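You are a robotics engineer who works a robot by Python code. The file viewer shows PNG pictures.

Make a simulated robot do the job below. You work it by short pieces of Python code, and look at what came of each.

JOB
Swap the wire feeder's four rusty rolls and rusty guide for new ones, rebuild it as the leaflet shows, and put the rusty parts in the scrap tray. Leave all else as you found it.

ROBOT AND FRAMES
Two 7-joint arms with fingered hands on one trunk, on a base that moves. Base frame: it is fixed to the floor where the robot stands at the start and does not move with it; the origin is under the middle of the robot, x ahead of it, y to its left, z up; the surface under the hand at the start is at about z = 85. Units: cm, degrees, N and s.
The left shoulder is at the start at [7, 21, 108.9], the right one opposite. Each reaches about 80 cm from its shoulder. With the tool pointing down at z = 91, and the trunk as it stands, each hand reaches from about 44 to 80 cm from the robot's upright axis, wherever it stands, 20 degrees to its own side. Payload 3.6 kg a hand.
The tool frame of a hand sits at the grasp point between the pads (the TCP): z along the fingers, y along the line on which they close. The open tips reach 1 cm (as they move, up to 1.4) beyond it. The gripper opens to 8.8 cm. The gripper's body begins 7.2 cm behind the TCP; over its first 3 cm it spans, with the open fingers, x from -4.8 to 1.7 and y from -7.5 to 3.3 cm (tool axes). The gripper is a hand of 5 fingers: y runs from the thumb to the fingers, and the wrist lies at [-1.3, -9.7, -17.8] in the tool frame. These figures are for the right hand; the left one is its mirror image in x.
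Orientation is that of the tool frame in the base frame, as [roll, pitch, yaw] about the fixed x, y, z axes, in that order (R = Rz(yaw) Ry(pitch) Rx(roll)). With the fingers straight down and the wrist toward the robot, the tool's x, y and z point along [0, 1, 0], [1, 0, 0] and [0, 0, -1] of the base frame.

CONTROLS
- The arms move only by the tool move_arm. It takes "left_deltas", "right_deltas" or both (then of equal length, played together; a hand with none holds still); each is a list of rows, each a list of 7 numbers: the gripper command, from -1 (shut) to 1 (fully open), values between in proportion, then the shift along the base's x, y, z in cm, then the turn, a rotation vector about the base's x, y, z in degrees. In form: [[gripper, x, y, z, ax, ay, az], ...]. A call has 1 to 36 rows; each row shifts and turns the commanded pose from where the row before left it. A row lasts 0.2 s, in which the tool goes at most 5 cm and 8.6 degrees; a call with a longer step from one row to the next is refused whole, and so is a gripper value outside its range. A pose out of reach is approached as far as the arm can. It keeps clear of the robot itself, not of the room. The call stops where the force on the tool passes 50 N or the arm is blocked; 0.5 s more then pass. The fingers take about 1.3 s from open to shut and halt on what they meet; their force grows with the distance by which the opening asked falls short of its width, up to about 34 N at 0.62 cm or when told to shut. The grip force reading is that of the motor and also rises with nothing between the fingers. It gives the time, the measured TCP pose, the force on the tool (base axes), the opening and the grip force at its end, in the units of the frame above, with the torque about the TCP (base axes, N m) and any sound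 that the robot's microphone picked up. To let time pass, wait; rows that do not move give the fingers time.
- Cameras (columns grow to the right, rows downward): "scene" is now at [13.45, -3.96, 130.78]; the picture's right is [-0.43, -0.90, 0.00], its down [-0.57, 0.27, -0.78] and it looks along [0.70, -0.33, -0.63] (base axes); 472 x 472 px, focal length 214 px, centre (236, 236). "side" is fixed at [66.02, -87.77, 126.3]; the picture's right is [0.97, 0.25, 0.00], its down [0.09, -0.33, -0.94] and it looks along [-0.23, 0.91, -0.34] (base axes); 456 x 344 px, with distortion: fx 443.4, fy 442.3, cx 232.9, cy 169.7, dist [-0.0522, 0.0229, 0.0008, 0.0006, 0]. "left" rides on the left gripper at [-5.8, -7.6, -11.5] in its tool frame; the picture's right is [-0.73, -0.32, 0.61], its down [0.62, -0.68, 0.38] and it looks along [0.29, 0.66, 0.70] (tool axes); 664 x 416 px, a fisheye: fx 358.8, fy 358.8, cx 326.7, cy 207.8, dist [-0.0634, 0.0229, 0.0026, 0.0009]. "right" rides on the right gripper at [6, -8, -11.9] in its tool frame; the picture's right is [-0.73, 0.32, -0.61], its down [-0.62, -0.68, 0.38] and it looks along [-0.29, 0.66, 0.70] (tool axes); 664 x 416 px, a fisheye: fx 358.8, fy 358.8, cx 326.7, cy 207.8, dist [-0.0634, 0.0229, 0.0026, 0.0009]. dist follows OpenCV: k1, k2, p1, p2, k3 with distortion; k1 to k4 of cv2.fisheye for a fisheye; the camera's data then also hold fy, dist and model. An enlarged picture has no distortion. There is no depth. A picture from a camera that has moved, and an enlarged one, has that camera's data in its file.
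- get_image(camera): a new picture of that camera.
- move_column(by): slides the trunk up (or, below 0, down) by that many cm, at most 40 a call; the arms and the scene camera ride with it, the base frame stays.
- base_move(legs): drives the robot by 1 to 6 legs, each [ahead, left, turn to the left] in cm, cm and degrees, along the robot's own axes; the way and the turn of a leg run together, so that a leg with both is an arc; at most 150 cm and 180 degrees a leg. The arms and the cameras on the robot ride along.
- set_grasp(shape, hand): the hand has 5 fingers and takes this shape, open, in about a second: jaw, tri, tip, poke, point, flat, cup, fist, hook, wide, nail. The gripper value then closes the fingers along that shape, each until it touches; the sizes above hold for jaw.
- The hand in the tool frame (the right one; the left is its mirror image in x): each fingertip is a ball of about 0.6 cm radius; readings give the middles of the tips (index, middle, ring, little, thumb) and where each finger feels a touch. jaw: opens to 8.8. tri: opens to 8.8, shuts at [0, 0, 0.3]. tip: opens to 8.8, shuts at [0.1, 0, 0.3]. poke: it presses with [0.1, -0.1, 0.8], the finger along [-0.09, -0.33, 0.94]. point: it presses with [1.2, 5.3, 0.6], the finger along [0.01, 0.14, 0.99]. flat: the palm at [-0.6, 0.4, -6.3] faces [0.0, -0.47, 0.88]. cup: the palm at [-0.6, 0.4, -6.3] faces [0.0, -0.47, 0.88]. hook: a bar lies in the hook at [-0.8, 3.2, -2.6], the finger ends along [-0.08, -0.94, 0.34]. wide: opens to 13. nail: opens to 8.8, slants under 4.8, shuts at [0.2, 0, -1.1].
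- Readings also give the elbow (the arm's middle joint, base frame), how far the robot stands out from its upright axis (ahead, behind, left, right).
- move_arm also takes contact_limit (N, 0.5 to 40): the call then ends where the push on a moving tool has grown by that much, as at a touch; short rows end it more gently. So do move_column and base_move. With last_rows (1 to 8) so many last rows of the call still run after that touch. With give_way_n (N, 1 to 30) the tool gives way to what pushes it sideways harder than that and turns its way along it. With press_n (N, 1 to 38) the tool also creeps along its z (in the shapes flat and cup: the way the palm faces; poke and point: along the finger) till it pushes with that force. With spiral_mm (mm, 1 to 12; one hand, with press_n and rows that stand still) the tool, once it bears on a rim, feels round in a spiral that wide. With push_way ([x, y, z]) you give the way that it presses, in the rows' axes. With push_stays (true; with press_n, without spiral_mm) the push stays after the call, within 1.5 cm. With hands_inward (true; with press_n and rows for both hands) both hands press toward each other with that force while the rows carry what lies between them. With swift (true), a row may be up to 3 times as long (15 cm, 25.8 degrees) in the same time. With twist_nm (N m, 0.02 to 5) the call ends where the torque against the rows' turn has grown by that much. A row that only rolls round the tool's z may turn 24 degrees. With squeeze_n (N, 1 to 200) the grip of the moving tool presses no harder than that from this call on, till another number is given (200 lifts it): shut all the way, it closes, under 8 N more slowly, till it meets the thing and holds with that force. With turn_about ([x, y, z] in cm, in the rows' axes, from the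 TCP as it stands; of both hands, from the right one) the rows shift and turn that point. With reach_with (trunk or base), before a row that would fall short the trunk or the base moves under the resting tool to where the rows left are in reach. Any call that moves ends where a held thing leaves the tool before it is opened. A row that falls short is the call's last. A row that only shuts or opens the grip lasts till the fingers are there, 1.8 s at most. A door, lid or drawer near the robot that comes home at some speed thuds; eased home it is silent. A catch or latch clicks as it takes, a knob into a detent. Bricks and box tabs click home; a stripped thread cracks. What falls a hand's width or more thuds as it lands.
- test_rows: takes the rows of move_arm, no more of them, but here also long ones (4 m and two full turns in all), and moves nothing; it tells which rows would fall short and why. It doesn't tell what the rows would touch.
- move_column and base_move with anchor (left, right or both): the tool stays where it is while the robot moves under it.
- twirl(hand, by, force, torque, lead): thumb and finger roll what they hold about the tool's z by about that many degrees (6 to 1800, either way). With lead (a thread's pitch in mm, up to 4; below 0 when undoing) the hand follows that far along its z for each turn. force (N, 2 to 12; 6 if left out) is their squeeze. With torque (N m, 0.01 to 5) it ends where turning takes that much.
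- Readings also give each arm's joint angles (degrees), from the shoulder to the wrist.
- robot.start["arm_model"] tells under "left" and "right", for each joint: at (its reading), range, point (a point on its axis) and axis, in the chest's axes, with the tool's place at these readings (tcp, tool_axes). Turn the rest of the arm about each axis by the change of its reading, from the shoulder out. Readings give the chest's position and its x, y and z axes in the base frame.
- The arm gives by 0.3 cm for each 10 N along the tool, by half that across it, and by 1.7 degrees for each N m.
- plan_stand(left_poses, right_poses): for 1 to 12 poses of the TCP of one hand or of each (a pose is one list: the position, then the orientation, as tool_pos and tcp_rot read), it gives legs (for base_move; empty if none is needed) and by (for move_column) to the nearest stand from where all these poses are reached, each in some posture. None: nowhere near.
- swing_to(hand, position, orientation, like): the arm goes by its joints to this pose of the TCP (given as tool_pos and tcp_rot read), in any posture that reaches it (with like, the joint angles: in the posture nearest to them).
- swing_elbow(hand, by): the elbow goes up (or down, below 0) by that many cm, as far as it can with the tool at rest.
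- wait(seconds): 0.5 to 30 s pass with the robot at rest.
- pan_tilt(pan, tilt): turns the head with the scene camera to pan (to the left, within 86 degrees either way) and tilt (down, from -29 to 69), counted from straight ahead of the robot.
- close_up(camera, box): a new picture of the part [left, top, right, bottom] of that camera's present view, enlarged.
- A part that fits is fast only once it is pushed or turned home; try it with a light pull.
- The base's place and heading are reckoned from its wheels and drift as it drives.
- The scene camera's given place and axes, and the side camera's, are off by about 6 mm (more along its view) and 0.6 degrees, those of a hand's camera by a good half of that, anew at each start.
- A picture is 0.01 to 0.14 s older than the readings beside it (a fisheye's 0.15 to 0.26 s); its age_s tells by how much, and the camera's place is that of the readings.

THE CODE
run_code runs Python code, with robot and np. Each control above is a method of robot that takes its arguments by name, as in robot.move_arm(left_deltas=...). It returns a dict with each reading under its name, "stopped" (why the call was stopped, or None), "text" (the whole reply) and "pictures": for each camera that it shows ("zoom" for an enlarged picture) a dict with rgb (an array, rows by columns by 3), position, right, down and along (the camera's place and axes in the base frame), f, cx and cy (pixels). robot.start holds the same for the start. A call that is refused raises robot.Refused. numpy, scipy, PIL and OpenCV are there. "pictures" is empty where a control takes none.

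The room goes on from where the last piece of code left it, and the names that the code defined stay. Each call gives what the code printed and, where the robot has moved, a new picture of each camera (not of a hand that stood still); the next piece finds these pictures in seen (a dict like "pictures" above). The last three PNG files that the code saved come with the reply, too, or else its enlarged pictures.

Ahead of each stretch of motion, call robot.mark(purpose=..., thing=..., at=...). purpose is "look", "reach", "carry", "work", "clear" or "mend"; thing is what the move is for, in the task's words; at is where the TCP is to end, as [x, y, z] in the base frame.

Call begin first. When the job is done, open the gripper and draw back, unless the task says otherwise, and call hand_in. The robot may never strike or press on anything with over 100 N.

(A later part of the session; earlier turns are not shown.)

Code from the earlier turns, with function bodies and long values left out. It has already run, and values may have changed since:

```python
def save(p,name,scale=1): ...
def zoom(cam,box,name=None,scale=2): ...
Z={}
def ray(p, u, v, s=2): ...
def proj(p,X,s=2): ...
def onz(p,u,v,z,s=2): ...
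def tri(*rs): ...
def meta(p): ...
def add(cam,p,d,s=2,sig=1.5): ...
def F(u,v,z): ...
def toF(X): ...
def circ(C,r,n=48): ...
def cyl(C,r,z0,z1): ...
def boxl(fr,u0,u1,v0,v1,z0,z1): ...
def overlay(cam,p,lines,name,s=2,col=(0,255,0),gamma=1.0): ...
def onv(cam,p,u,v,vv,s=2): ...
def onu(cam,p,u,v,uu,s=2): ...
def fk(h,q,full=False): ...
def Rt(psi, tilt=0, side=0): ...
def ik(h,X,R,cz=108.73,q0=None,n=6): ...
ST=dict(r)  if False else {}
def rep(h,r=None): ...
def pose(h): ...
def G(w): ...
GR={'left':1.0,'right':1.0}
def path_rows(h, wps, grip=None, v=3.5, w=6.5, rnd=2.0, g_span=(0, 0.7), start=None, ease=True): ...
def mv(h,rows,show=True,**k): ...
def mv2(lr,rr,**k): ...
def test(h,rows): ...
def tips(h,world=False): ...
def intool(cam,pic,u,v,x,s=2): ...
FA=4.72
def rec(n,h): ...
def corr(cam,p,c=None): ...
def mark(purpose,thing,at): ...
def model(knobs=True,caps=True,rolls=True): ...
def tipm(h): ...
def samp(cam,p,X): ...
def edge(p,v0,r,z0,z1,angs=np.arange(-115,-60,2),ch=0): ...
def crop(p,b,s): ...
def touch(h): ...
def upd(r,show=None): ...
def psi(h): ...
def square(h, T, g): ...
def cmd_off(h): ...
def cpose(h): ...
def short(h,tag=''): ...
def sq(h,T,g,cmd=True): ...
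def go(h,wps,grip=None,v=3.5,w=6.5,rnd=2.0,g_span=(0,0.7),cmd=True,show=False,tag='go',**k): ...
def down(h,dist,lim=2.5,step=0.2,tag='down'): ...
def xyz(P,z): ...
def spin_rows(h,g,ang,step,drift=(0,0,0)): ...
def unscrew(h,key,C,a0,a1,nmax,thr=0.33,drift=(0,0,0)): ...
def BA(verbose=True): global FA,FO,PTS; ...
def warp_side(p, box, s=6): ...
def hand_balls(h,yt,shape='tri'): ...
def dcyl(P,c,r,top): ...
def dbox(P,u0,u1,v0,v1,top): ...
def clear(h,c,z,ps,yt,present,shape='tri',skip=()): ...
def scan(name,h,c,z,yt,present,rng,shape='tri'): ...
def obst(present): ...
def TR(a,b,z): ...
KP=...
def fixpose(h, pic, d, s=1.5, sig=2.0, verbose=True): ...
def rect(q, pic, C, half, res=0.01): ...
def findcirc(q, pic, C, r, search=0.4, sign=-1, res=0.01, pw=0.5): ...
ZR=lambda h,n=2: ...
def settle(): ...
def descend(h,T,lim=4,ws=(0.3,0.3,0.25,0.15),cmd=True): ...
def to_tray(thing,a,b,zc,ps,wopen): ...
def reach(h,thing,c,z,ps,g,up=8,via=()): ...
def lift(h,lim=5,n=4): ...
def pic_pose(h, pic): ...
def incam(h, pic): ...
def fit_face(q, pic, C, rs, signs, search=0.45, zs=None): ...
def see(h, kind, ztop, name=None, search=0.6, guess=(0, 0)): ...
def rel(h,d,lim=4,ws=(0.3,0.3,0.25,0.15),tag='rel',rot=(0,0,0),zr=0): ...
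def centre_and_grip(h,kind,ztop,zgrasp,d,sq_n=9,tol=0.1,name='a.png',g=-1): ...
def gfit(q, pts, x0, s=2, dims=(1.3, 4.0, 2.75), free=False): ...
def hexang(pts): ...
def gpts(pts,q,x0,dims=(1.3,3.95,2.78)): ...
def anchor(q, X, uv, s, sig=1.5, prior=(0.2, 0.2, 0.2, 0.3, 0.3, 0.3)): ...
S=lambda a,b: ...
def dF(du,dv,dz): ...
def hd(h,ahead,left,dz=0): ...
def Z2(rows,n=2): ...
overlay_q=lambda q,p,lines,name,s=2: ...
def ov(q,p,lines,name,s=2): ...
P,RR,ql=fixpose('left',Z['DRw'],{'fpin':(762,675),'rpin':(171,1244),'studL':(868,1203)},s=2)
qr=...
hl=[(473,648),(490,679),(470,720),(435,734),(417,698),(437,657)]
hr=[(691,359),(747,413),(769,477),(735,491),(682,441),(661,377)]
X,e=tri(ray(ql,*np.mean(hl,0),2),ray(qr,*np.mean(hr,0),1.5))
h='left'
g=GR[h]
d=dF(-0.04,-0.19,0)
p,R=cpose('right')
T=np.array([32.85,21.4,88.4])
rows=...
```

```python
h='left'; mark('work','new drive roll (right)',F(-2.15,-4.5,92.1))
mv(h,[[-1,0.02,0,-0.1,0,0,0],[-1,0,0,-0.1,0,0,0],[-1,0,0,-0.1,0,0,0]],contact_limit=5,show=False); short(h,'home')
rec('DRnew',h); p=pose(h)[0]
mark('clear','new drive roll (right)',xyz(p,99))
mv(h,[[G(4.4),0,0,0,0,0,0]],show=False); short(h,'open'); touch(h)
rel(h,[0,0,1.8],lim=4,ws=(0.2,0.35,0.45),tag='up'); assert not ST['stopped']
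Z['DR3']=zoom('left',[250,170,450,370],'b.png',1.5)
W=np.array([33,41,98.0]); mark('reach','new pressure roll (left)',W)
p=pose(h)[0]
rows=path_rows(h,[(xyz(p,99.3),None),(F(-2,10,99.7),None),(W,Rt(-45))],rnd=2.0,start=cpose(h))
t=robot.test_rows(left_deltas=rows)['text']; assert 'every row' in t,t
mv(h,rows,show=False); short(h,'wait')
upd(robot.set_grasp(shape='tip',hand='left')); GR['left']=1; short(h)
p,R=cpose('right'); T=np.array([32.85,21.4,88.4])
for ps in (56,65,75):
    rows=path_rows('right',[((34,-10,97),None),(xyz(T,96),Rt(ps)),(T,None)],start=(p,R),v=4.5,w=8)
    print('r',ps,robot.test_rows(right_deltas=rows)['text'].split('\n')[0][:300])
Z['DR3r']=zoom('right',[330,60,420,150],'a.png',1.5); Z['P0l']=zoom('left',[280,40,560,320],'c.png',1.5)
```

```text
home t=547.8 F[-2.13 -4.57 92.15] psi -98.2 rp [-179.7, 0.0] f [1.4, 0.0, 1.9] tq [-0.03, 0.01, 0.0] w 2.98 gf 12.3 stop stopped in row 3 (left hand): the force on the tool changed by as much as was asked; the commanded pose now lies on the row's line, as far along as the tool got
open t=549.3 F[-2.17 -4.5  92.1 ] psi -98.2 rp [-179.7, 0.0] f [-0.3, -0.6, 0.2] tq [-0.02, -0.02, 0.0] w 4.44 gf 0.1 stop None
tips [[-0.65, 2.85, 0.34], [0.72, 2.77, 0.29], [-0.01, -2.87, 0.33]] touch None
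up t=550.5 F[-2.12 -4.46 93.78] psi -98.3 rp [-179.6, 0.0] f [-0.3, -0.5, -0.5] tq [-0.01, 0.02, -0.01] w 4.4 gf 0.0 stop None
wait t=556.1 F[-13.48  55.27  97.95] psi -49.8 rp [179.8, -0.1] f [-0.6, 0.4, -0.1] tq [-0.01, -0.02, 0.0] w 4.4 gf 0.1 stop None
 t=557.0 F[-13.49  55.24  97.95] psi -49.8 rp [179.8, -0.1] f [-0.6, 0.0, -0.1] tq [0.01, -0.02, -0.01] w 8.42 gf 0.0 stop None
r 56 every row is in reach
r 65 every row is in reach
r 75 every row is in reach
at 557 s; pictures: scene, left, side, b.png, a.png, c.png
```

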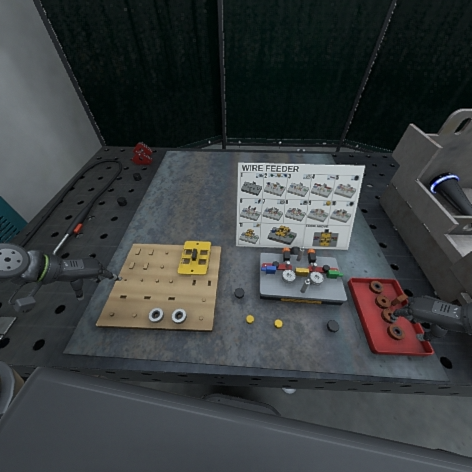

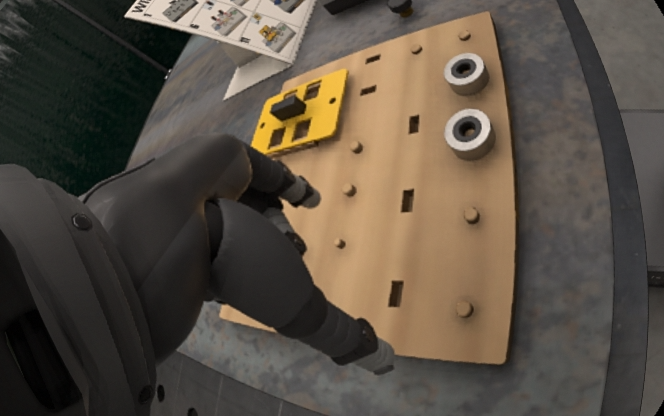

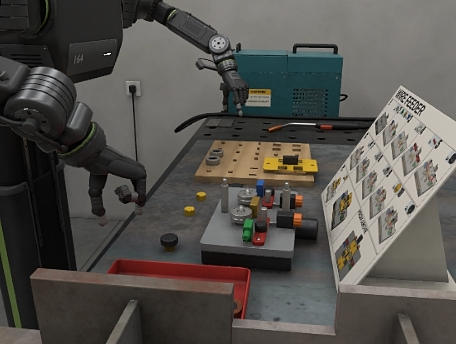

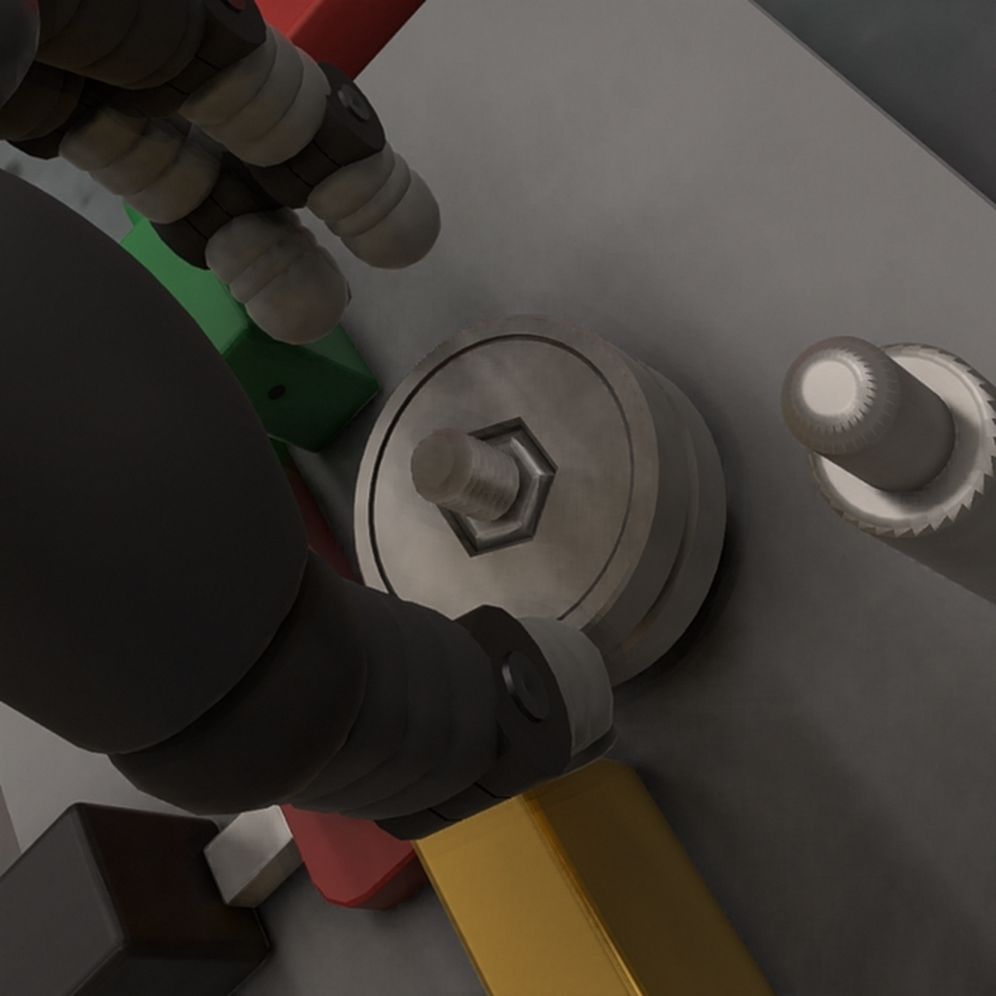

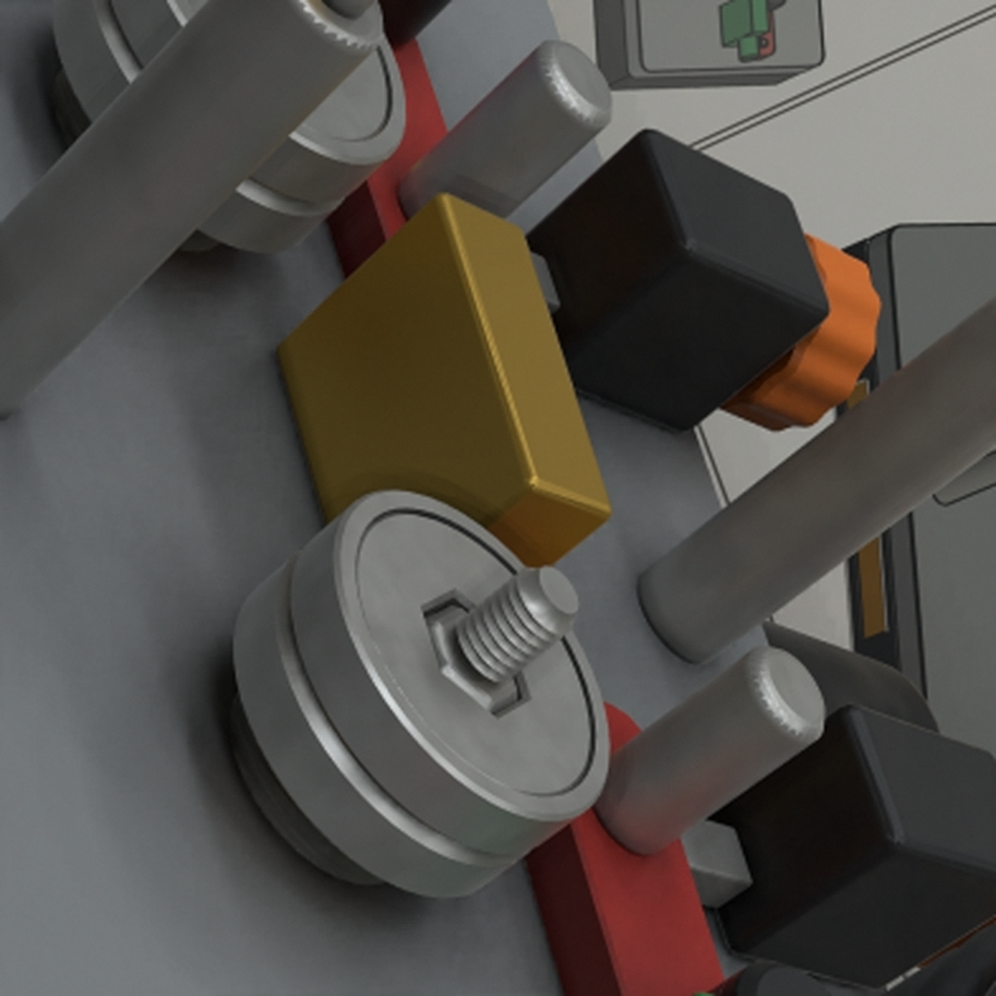

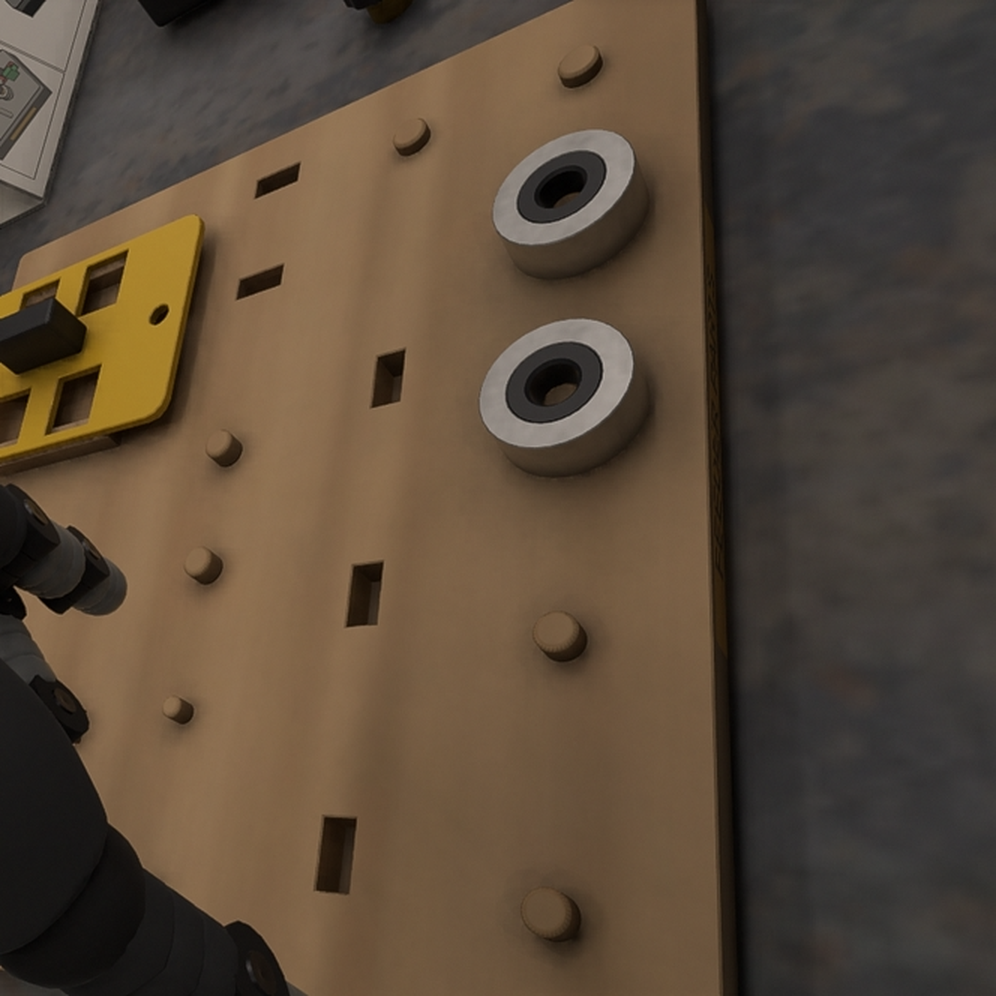

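```python
ql=corr('left',Z['P0l'])
for C in ([32.0,27.9,88.75],[32.85,21.4,88.75]): print(findcirc(ql,Z['P0l'],C,1.2,0.6,1))
h='right'; P2=np.array([32.85,21.35,88.75]); mark('reach','new pressure roll (right)',xyz(P2,88.35))
rows=path_rows(h,[((33.5,12,97),Rt(58)),(xyz(P2,94.5),None),(xyz(P2,90.6),None)],G(5.0),rnd=2.5,start=cpose(h),g_span=(0.3,0.7))
t=robot.test_rows(right_deltas=rows)['text']; assert 'every row' in t,t
mv(h,Z2(rows),show=False); short(h,'above roll'); touch(h); print(ST['right_elbow'] if 'right_elbow' in ST else [k for k in ST])
d,X,pic=see(h,'P',88.75-pose(h)[0][2],'a.png'); print(d,pose(h)[0]+d)
```

```text
(array([32.1 , 27.76, 88.75]), 1.1565505266189575)
(array([32.98, 21.17, 88.75]), 1.083516240119934)
above roll t=562.4 F[-15.54  35.74  90.48] psi 53.3 rp [-179.9, -0.2] f [-0.5, 0.3, -0.4] tq [0.02, 0.02, 0.0] w 4.9 gf 0.1 stop None
tips [[-0.01, 3.05, 0.32], [-0.63, -0.29, -3.97], [-0.07, -3.05, 0.31]] touch None
[31.49, -16.52, 110.22]
  seen ahead -0.09 left -0.05 score 1.09
[-0.  -0.1  0. ] [32.83 21.33 90.48]
at 562 s; pictures: scene, right, side, a.png
```

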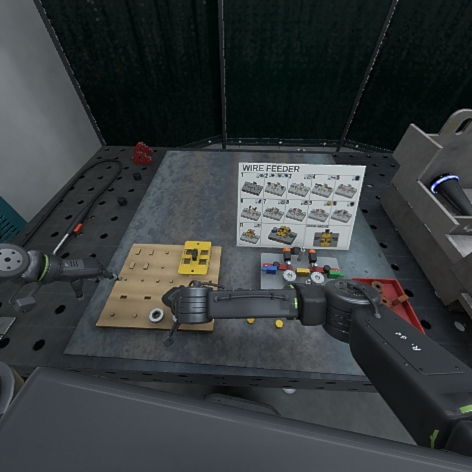

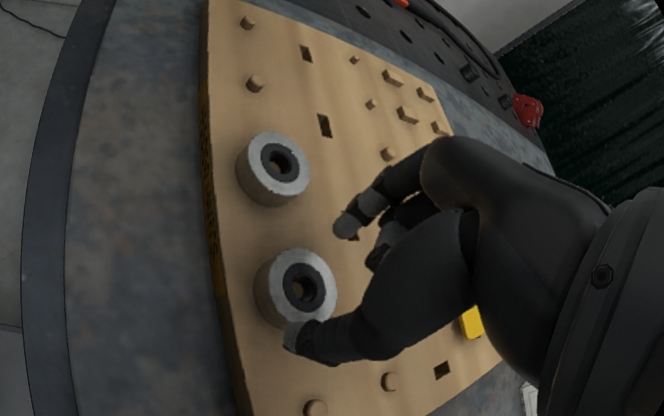

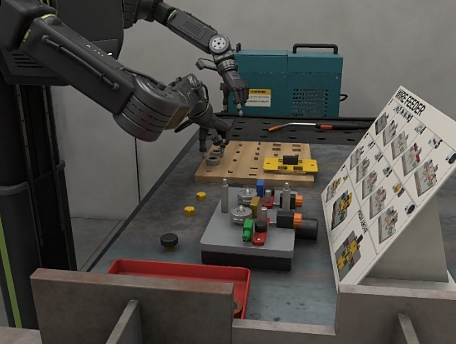

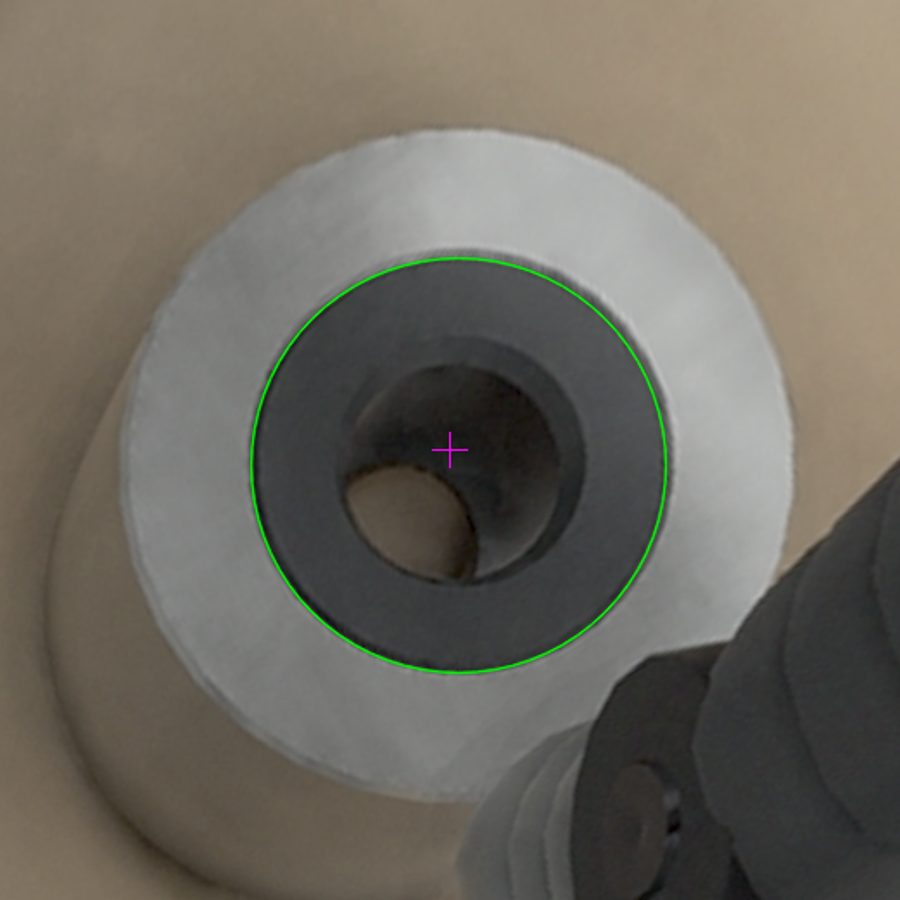

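```python
h='right'
d,X,pic=centre_and_grip(h,'P',88.75,88.35,d,sq_n=9,tol=0.07,name='a.png')
Z['P2l']=zoom('left',[420,30,520,130],'b.png',1.5)
```

```text
rel t=563.7 F[-15.59  35.56  88.46] psi 53.3 rp [-179.9, -0.2] f [0.2, 0.0, 0.5] tq [0.03, 0.0, 0.02] w 4.9 gf 0.0 stop None
  seen ahead -0.03 left 0.11 score 1.25
grip t=565.9 F[-15.67  35.67  88.41] psi 53.3 rp [-179.9, -0.2] f [-0.5, 0.7, -0.3] tq [-0.01, 0.02, 0.03] w 3.24 gf 9.2 stop None
tips [[0.04, 2.19, 0.28], [-0.65, -0.34, -4.64], [0.01, -2.36, 0.35]] touch [[0.08, 1.88, 0.29], None, None, None, [0.0, -1.99, 0.27]]
  seen ahead 0.08 left -0.05 score 1.23
at 566 s; pictures: scene, right, side, a.png, b.png
```

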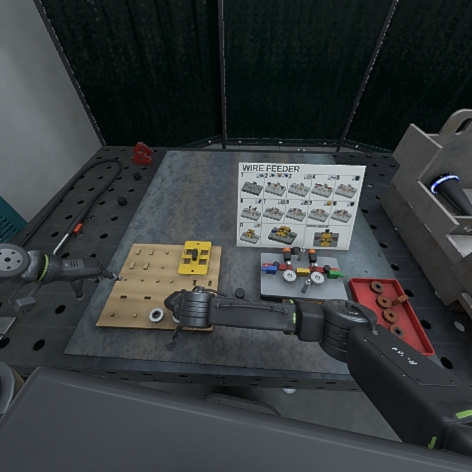

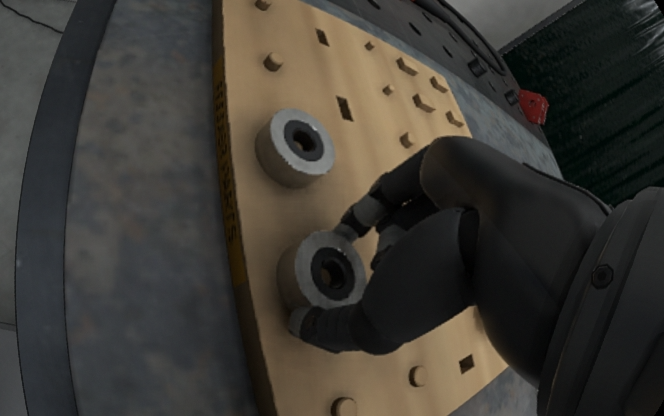

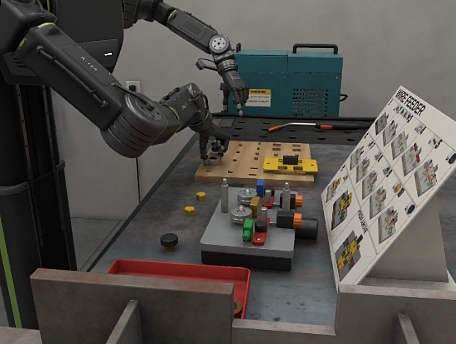

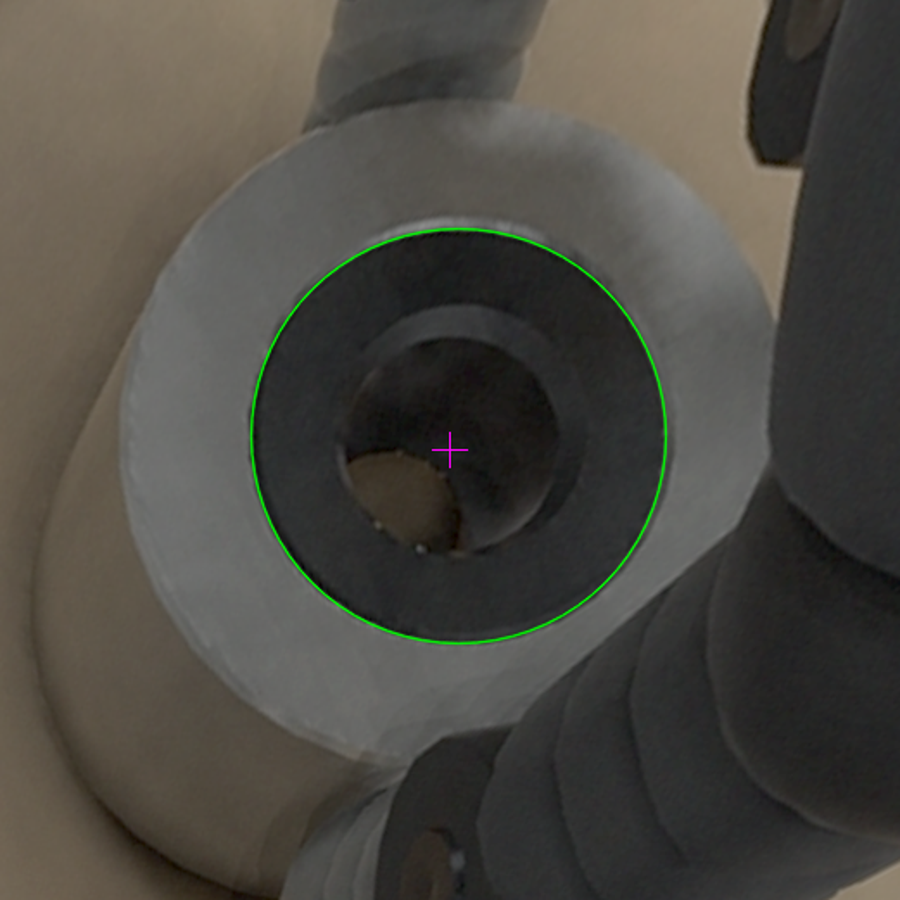

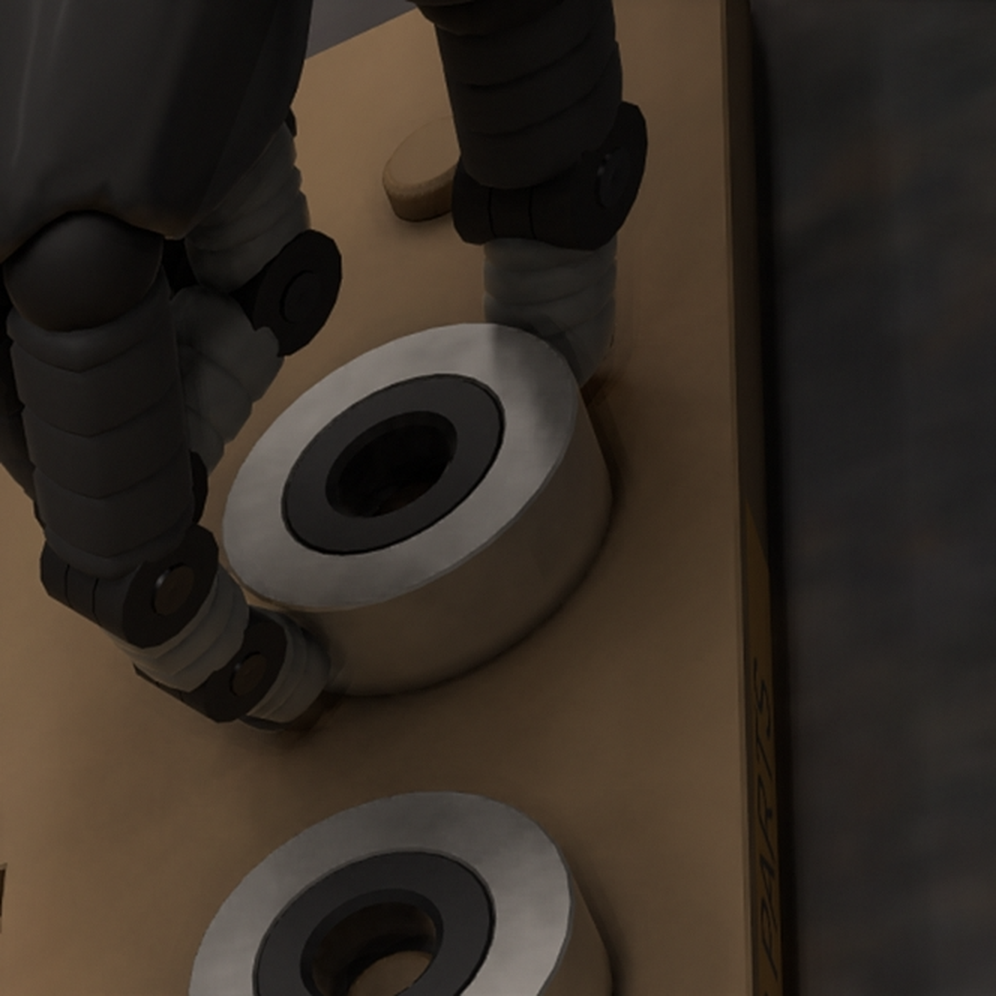

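```python
h='right'; mark('carry','new pressure roll (right)',F(2.05,-4.2,92.1))
mv(h,Z2([[-1,0,0,0.2,0,0,0]]*2+[[-1,0,0,0.3,0,0,0]]*2+[[-1,0,0,0.5,0,0,0]]*2),contact_limit=6,show=False); short(h,'lift'); touch(h)
d,X,pic=see(h,'P',0.35,'a.png'); Z['P2h']=pic
Z['P2l2']=zoom('left',[410,20,510,120],'b.png',1.5)
```

```text
lift t=567.6 F[-15.65  35.65  90.33] psi 53.3 rp [-179.9, -0.2] f [-0.3, 0.0, -0.6] tq [-0.01, 0.01, -0.04] w 3.24 gf 8.8 stop None
tips [[0.04, 2.19, 0.28], [-0.69, -0.2, -4.98], [0.0, -2.45, 0.16]] touch [[0.01, 1.97, 0.32], None, None, None, [0.08, -1.97, 0.26]]
  seen ahead 0.08 left -0.03 score 1.24
at 568 s; pictures: scene, right, side, a.png, b.png
```

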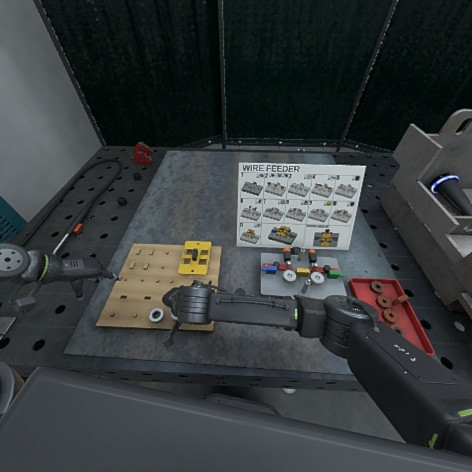

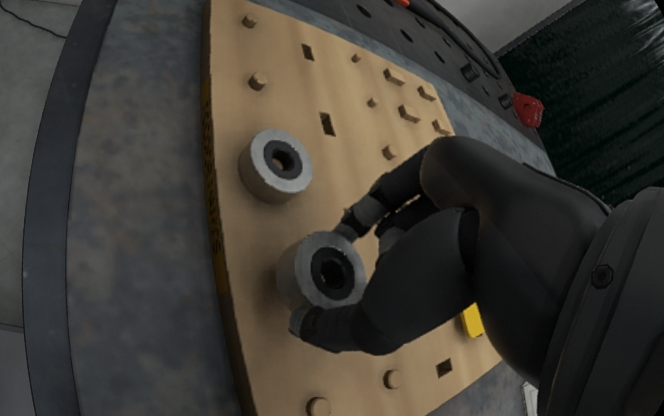

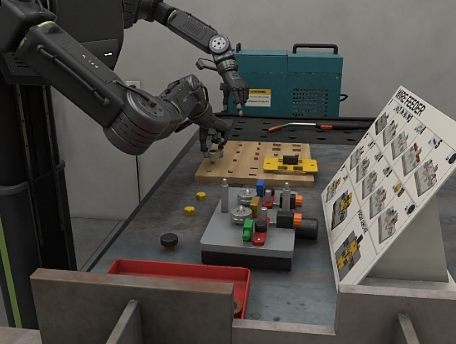

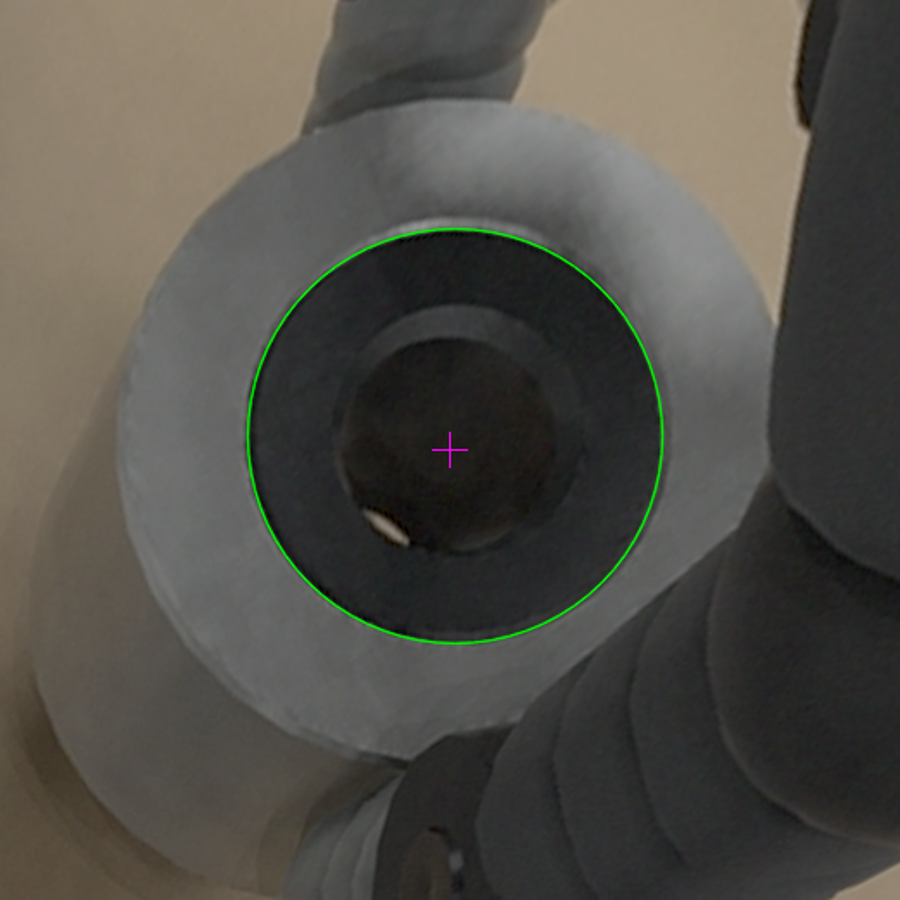

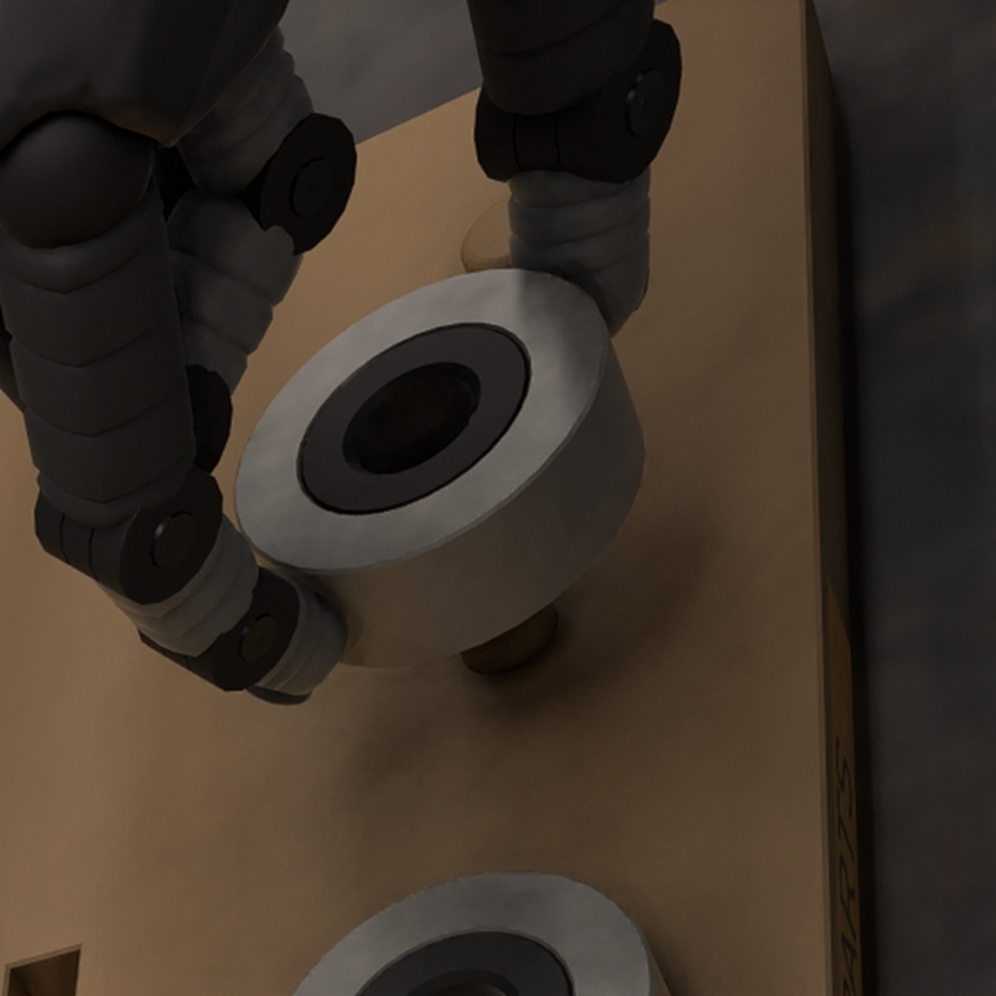

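```python
h='right'; p=pose(h)[0]
T=F(2.05,-4.2,95.1)
rows=path_rows(h,[(xyz(p,96)+[2,-3,0],None),(F(-1.5,4,99.6),Rt(FA+52)),(F(2.05,-4.2,99.3),None),(T,None)],rnd=2.0,start=cpose(h),v=3.2)
t=robot.test_rows(right_deltas=rows)['text']; assert 'every row' in t,t
mv(h,Z2(rows),show=False); short(h,'above axle'); touch(h)
d,X,pic=see(h,'P',0.35,None)
Z['PRw']=zoom('right',[110,60,466,416],'a.png',2)
Z['PRs']=zoom('side',[225,185,295,237],'c.png',2)
```

```text
above axle t=572.4 F[ 1.88 -4.07 95.2 ] psi 52.4 rp [-179.8, 0.1] f [-0.9, 0.5, -1.7] tq [0.0, 0.02, -0.03] w 3.23 gf 9.5 stop None
tips [[0.04, 2.19, 0.28], [-0.69, -0.2, -4.98], [0.0, -2.45, 0.16]] touch [[0.07, 1.87, 0.3], None, None, None, [0.12, -2.03, 0.13]]
  seen ahead 0.06 left -0.01 score 1.18
at 572 s; pictures: scene, right, side, a.png, c.png
```

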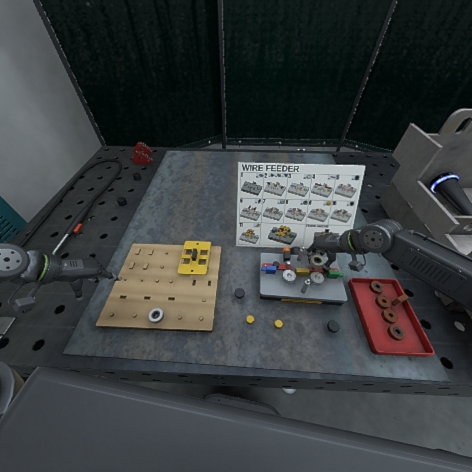

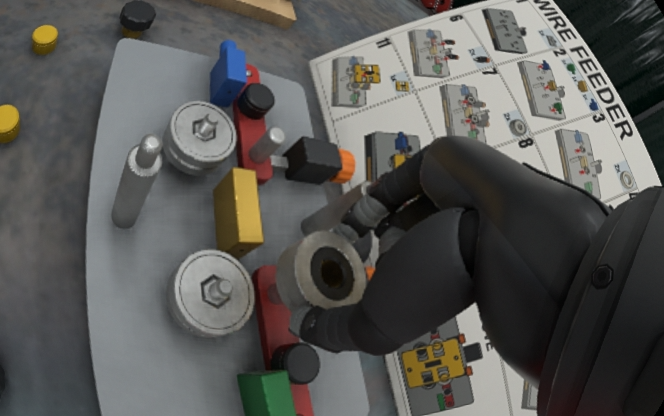

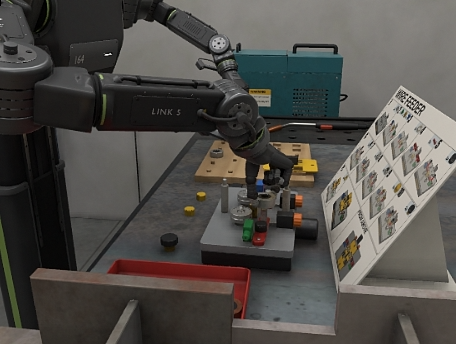

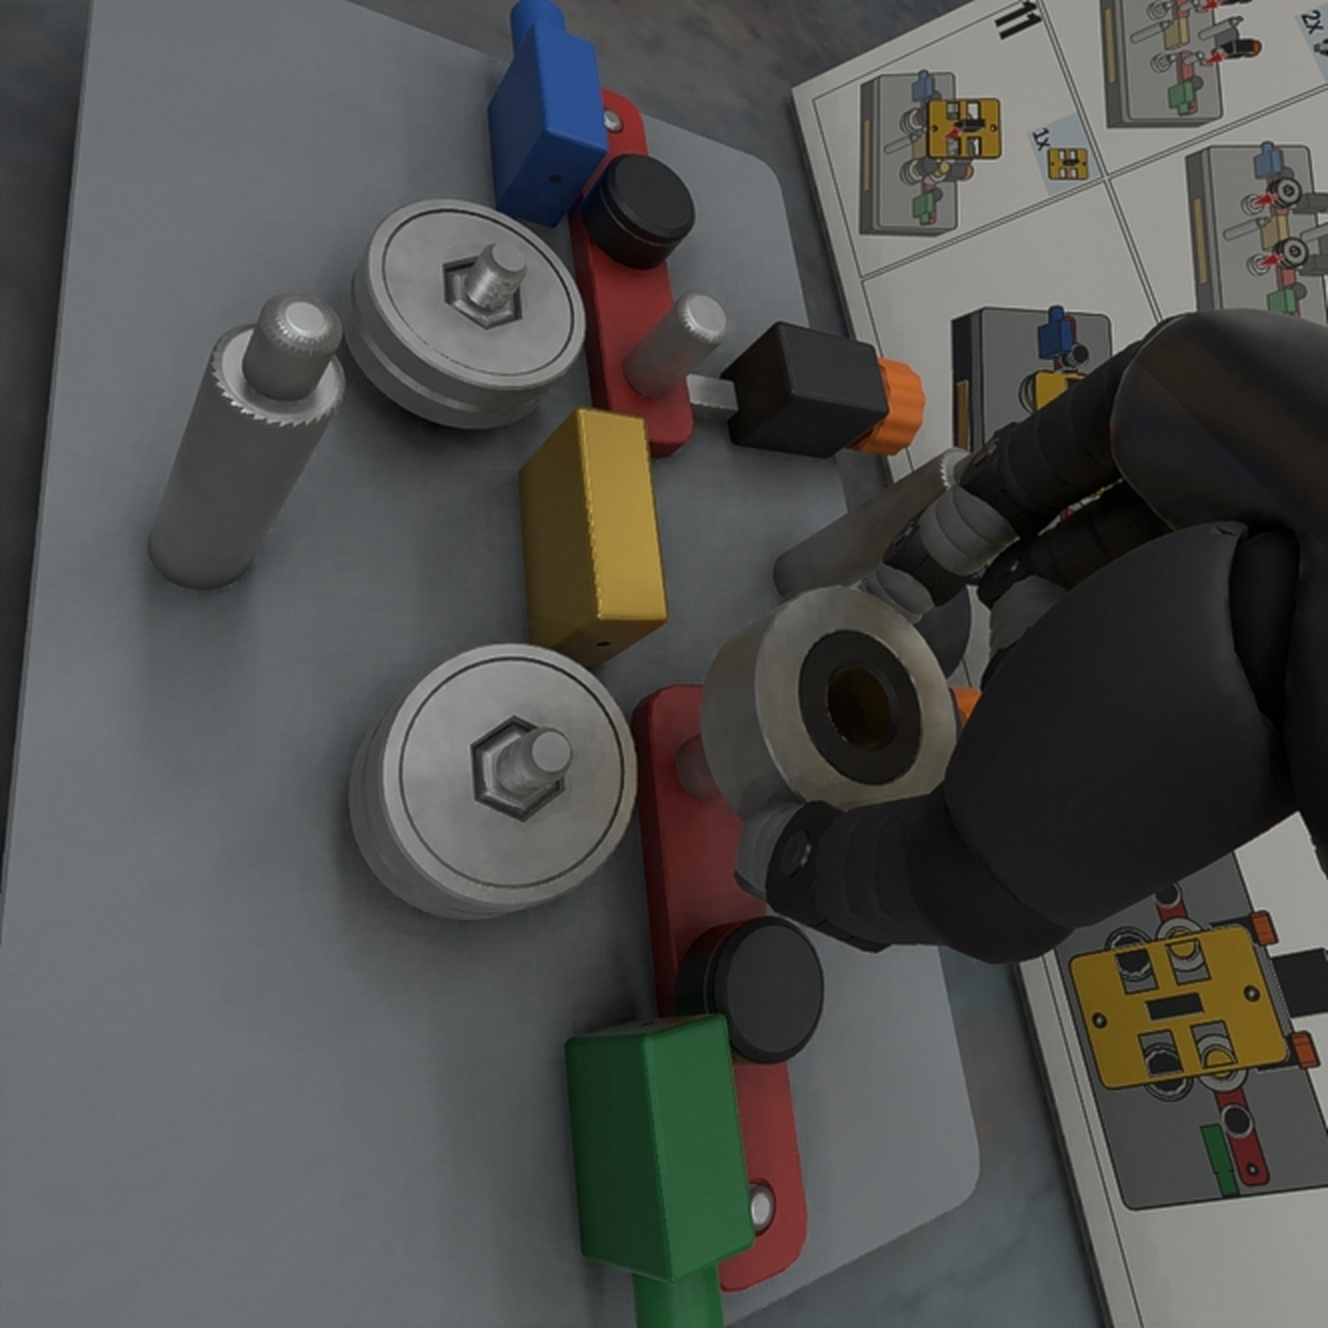

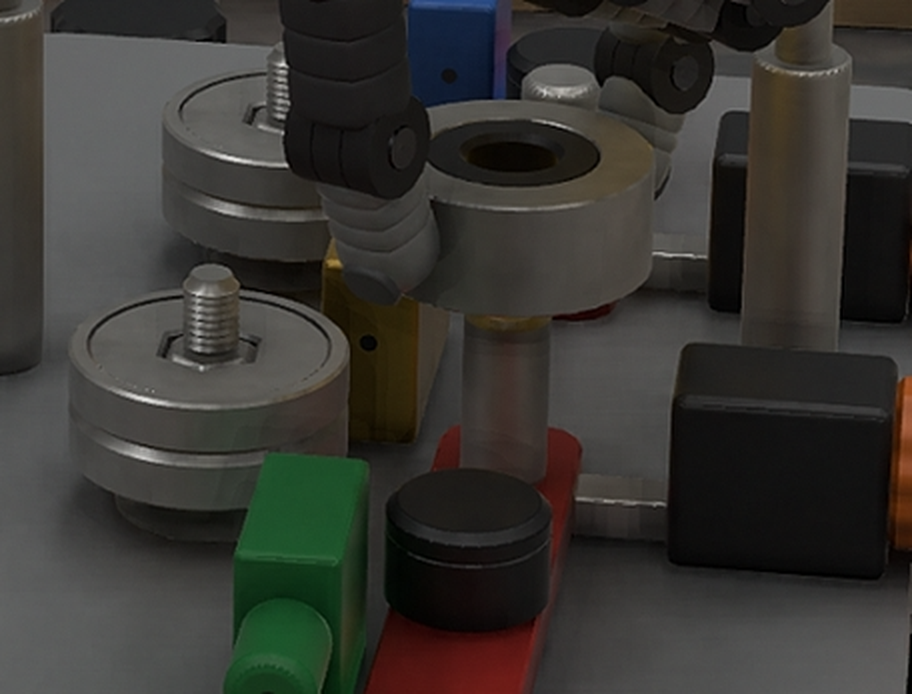

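```python
P,RR,qr=fixpose('right',Z['PRw'],{'fpin':(305,319),'studL':(508,259),'studR':(550,750),'rap':(760,1210),'lap':(612,119)},s=2)
qs=anchor(corr('side',Z['PRs']),[KP['studR'],F(5.8,0,95.7)],[(210,271),(803,60)],2)
X,e=tri(ray(qr,860,706,2),ray(qs,515,153,2)); print('roll top',toF(X),e)
print('rbc',toF(onz(qr,770,988,92.22,2)),'axL',toF(onz(qr,705,315,93.3,2)))
# axle from the earlier free views
ql=anchor(corr('left',Z['gN3']),[S(-1,-1),S(-1,1),S(1,-1),F(-2,-4.2,93.52),F(-2,4.2,93.52)],[(948,710),(781,828),(903,625),(1193,514),(317,1138)],2)
q2=anchor(corr('right',Z['DR3r']),[F(-0.62,1.97,92.8),F(-0.62,1.97,90.03),F(-0.62,-1.97,92.8),KP['studR']],[(443,194),(277,351),(533,483),(557,590)],1.5)
A,e=tri(ray(ql,926,128,2),ray(q2,793,689,1.5)); print('axle',toF(A),e)
ov(qr,Z['PRw'],cyl(A,0.6,90.85,93.2)+cyl(X,1.98,X[2]-1.6,X[2]),'a.png')
ov(qs,Z['PRs'],cyl(A,0.6,90.85,93.2)+cyl(X,1.98,X[2]-1.6,X[2]),'b.png')
```

```text
true F [ 1.93 -4.3  95.17] read [ 1.88 -4.07 95.2 ] cmd [ 2.05 -4.21 95.15] rot corr [ 0.1   0.02 -0.09] res [ 0.1  0.2  0.7 -1.2 -0.2  1.5 -0.5 -0.3  0.3  0.5]
  anchor [ 0.01 -0.25  0.04  0.19 -0.66  0.27] res [-1.1  2.1  1.1 -2.2]
roll top [ 2.09 -4.21 95.63] [0.07 0.07]
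rbc [ 1.94 -7.98 92.22] axL [ 2.03  4.22 93.3 ]
  anchor [-0.02 -0.04  0.1   0.01 -0.07 -0.1 ] res [ 2.3  0.2 -1.   2.6 -1.5 -2.7 -0.1  0.5  0.3 -0.7]
  anchor [-0.16 -0.38  0.19  0.02  0.05  0.08] res [-0.4 -1.6 -1.9 -0.3  3.6  2.4 -1.3 -0.4]
axle [ 2.13 -4.19 93.32] [0. 0.]
at 572 s; pictures: scene, side, a.png, b.png
```

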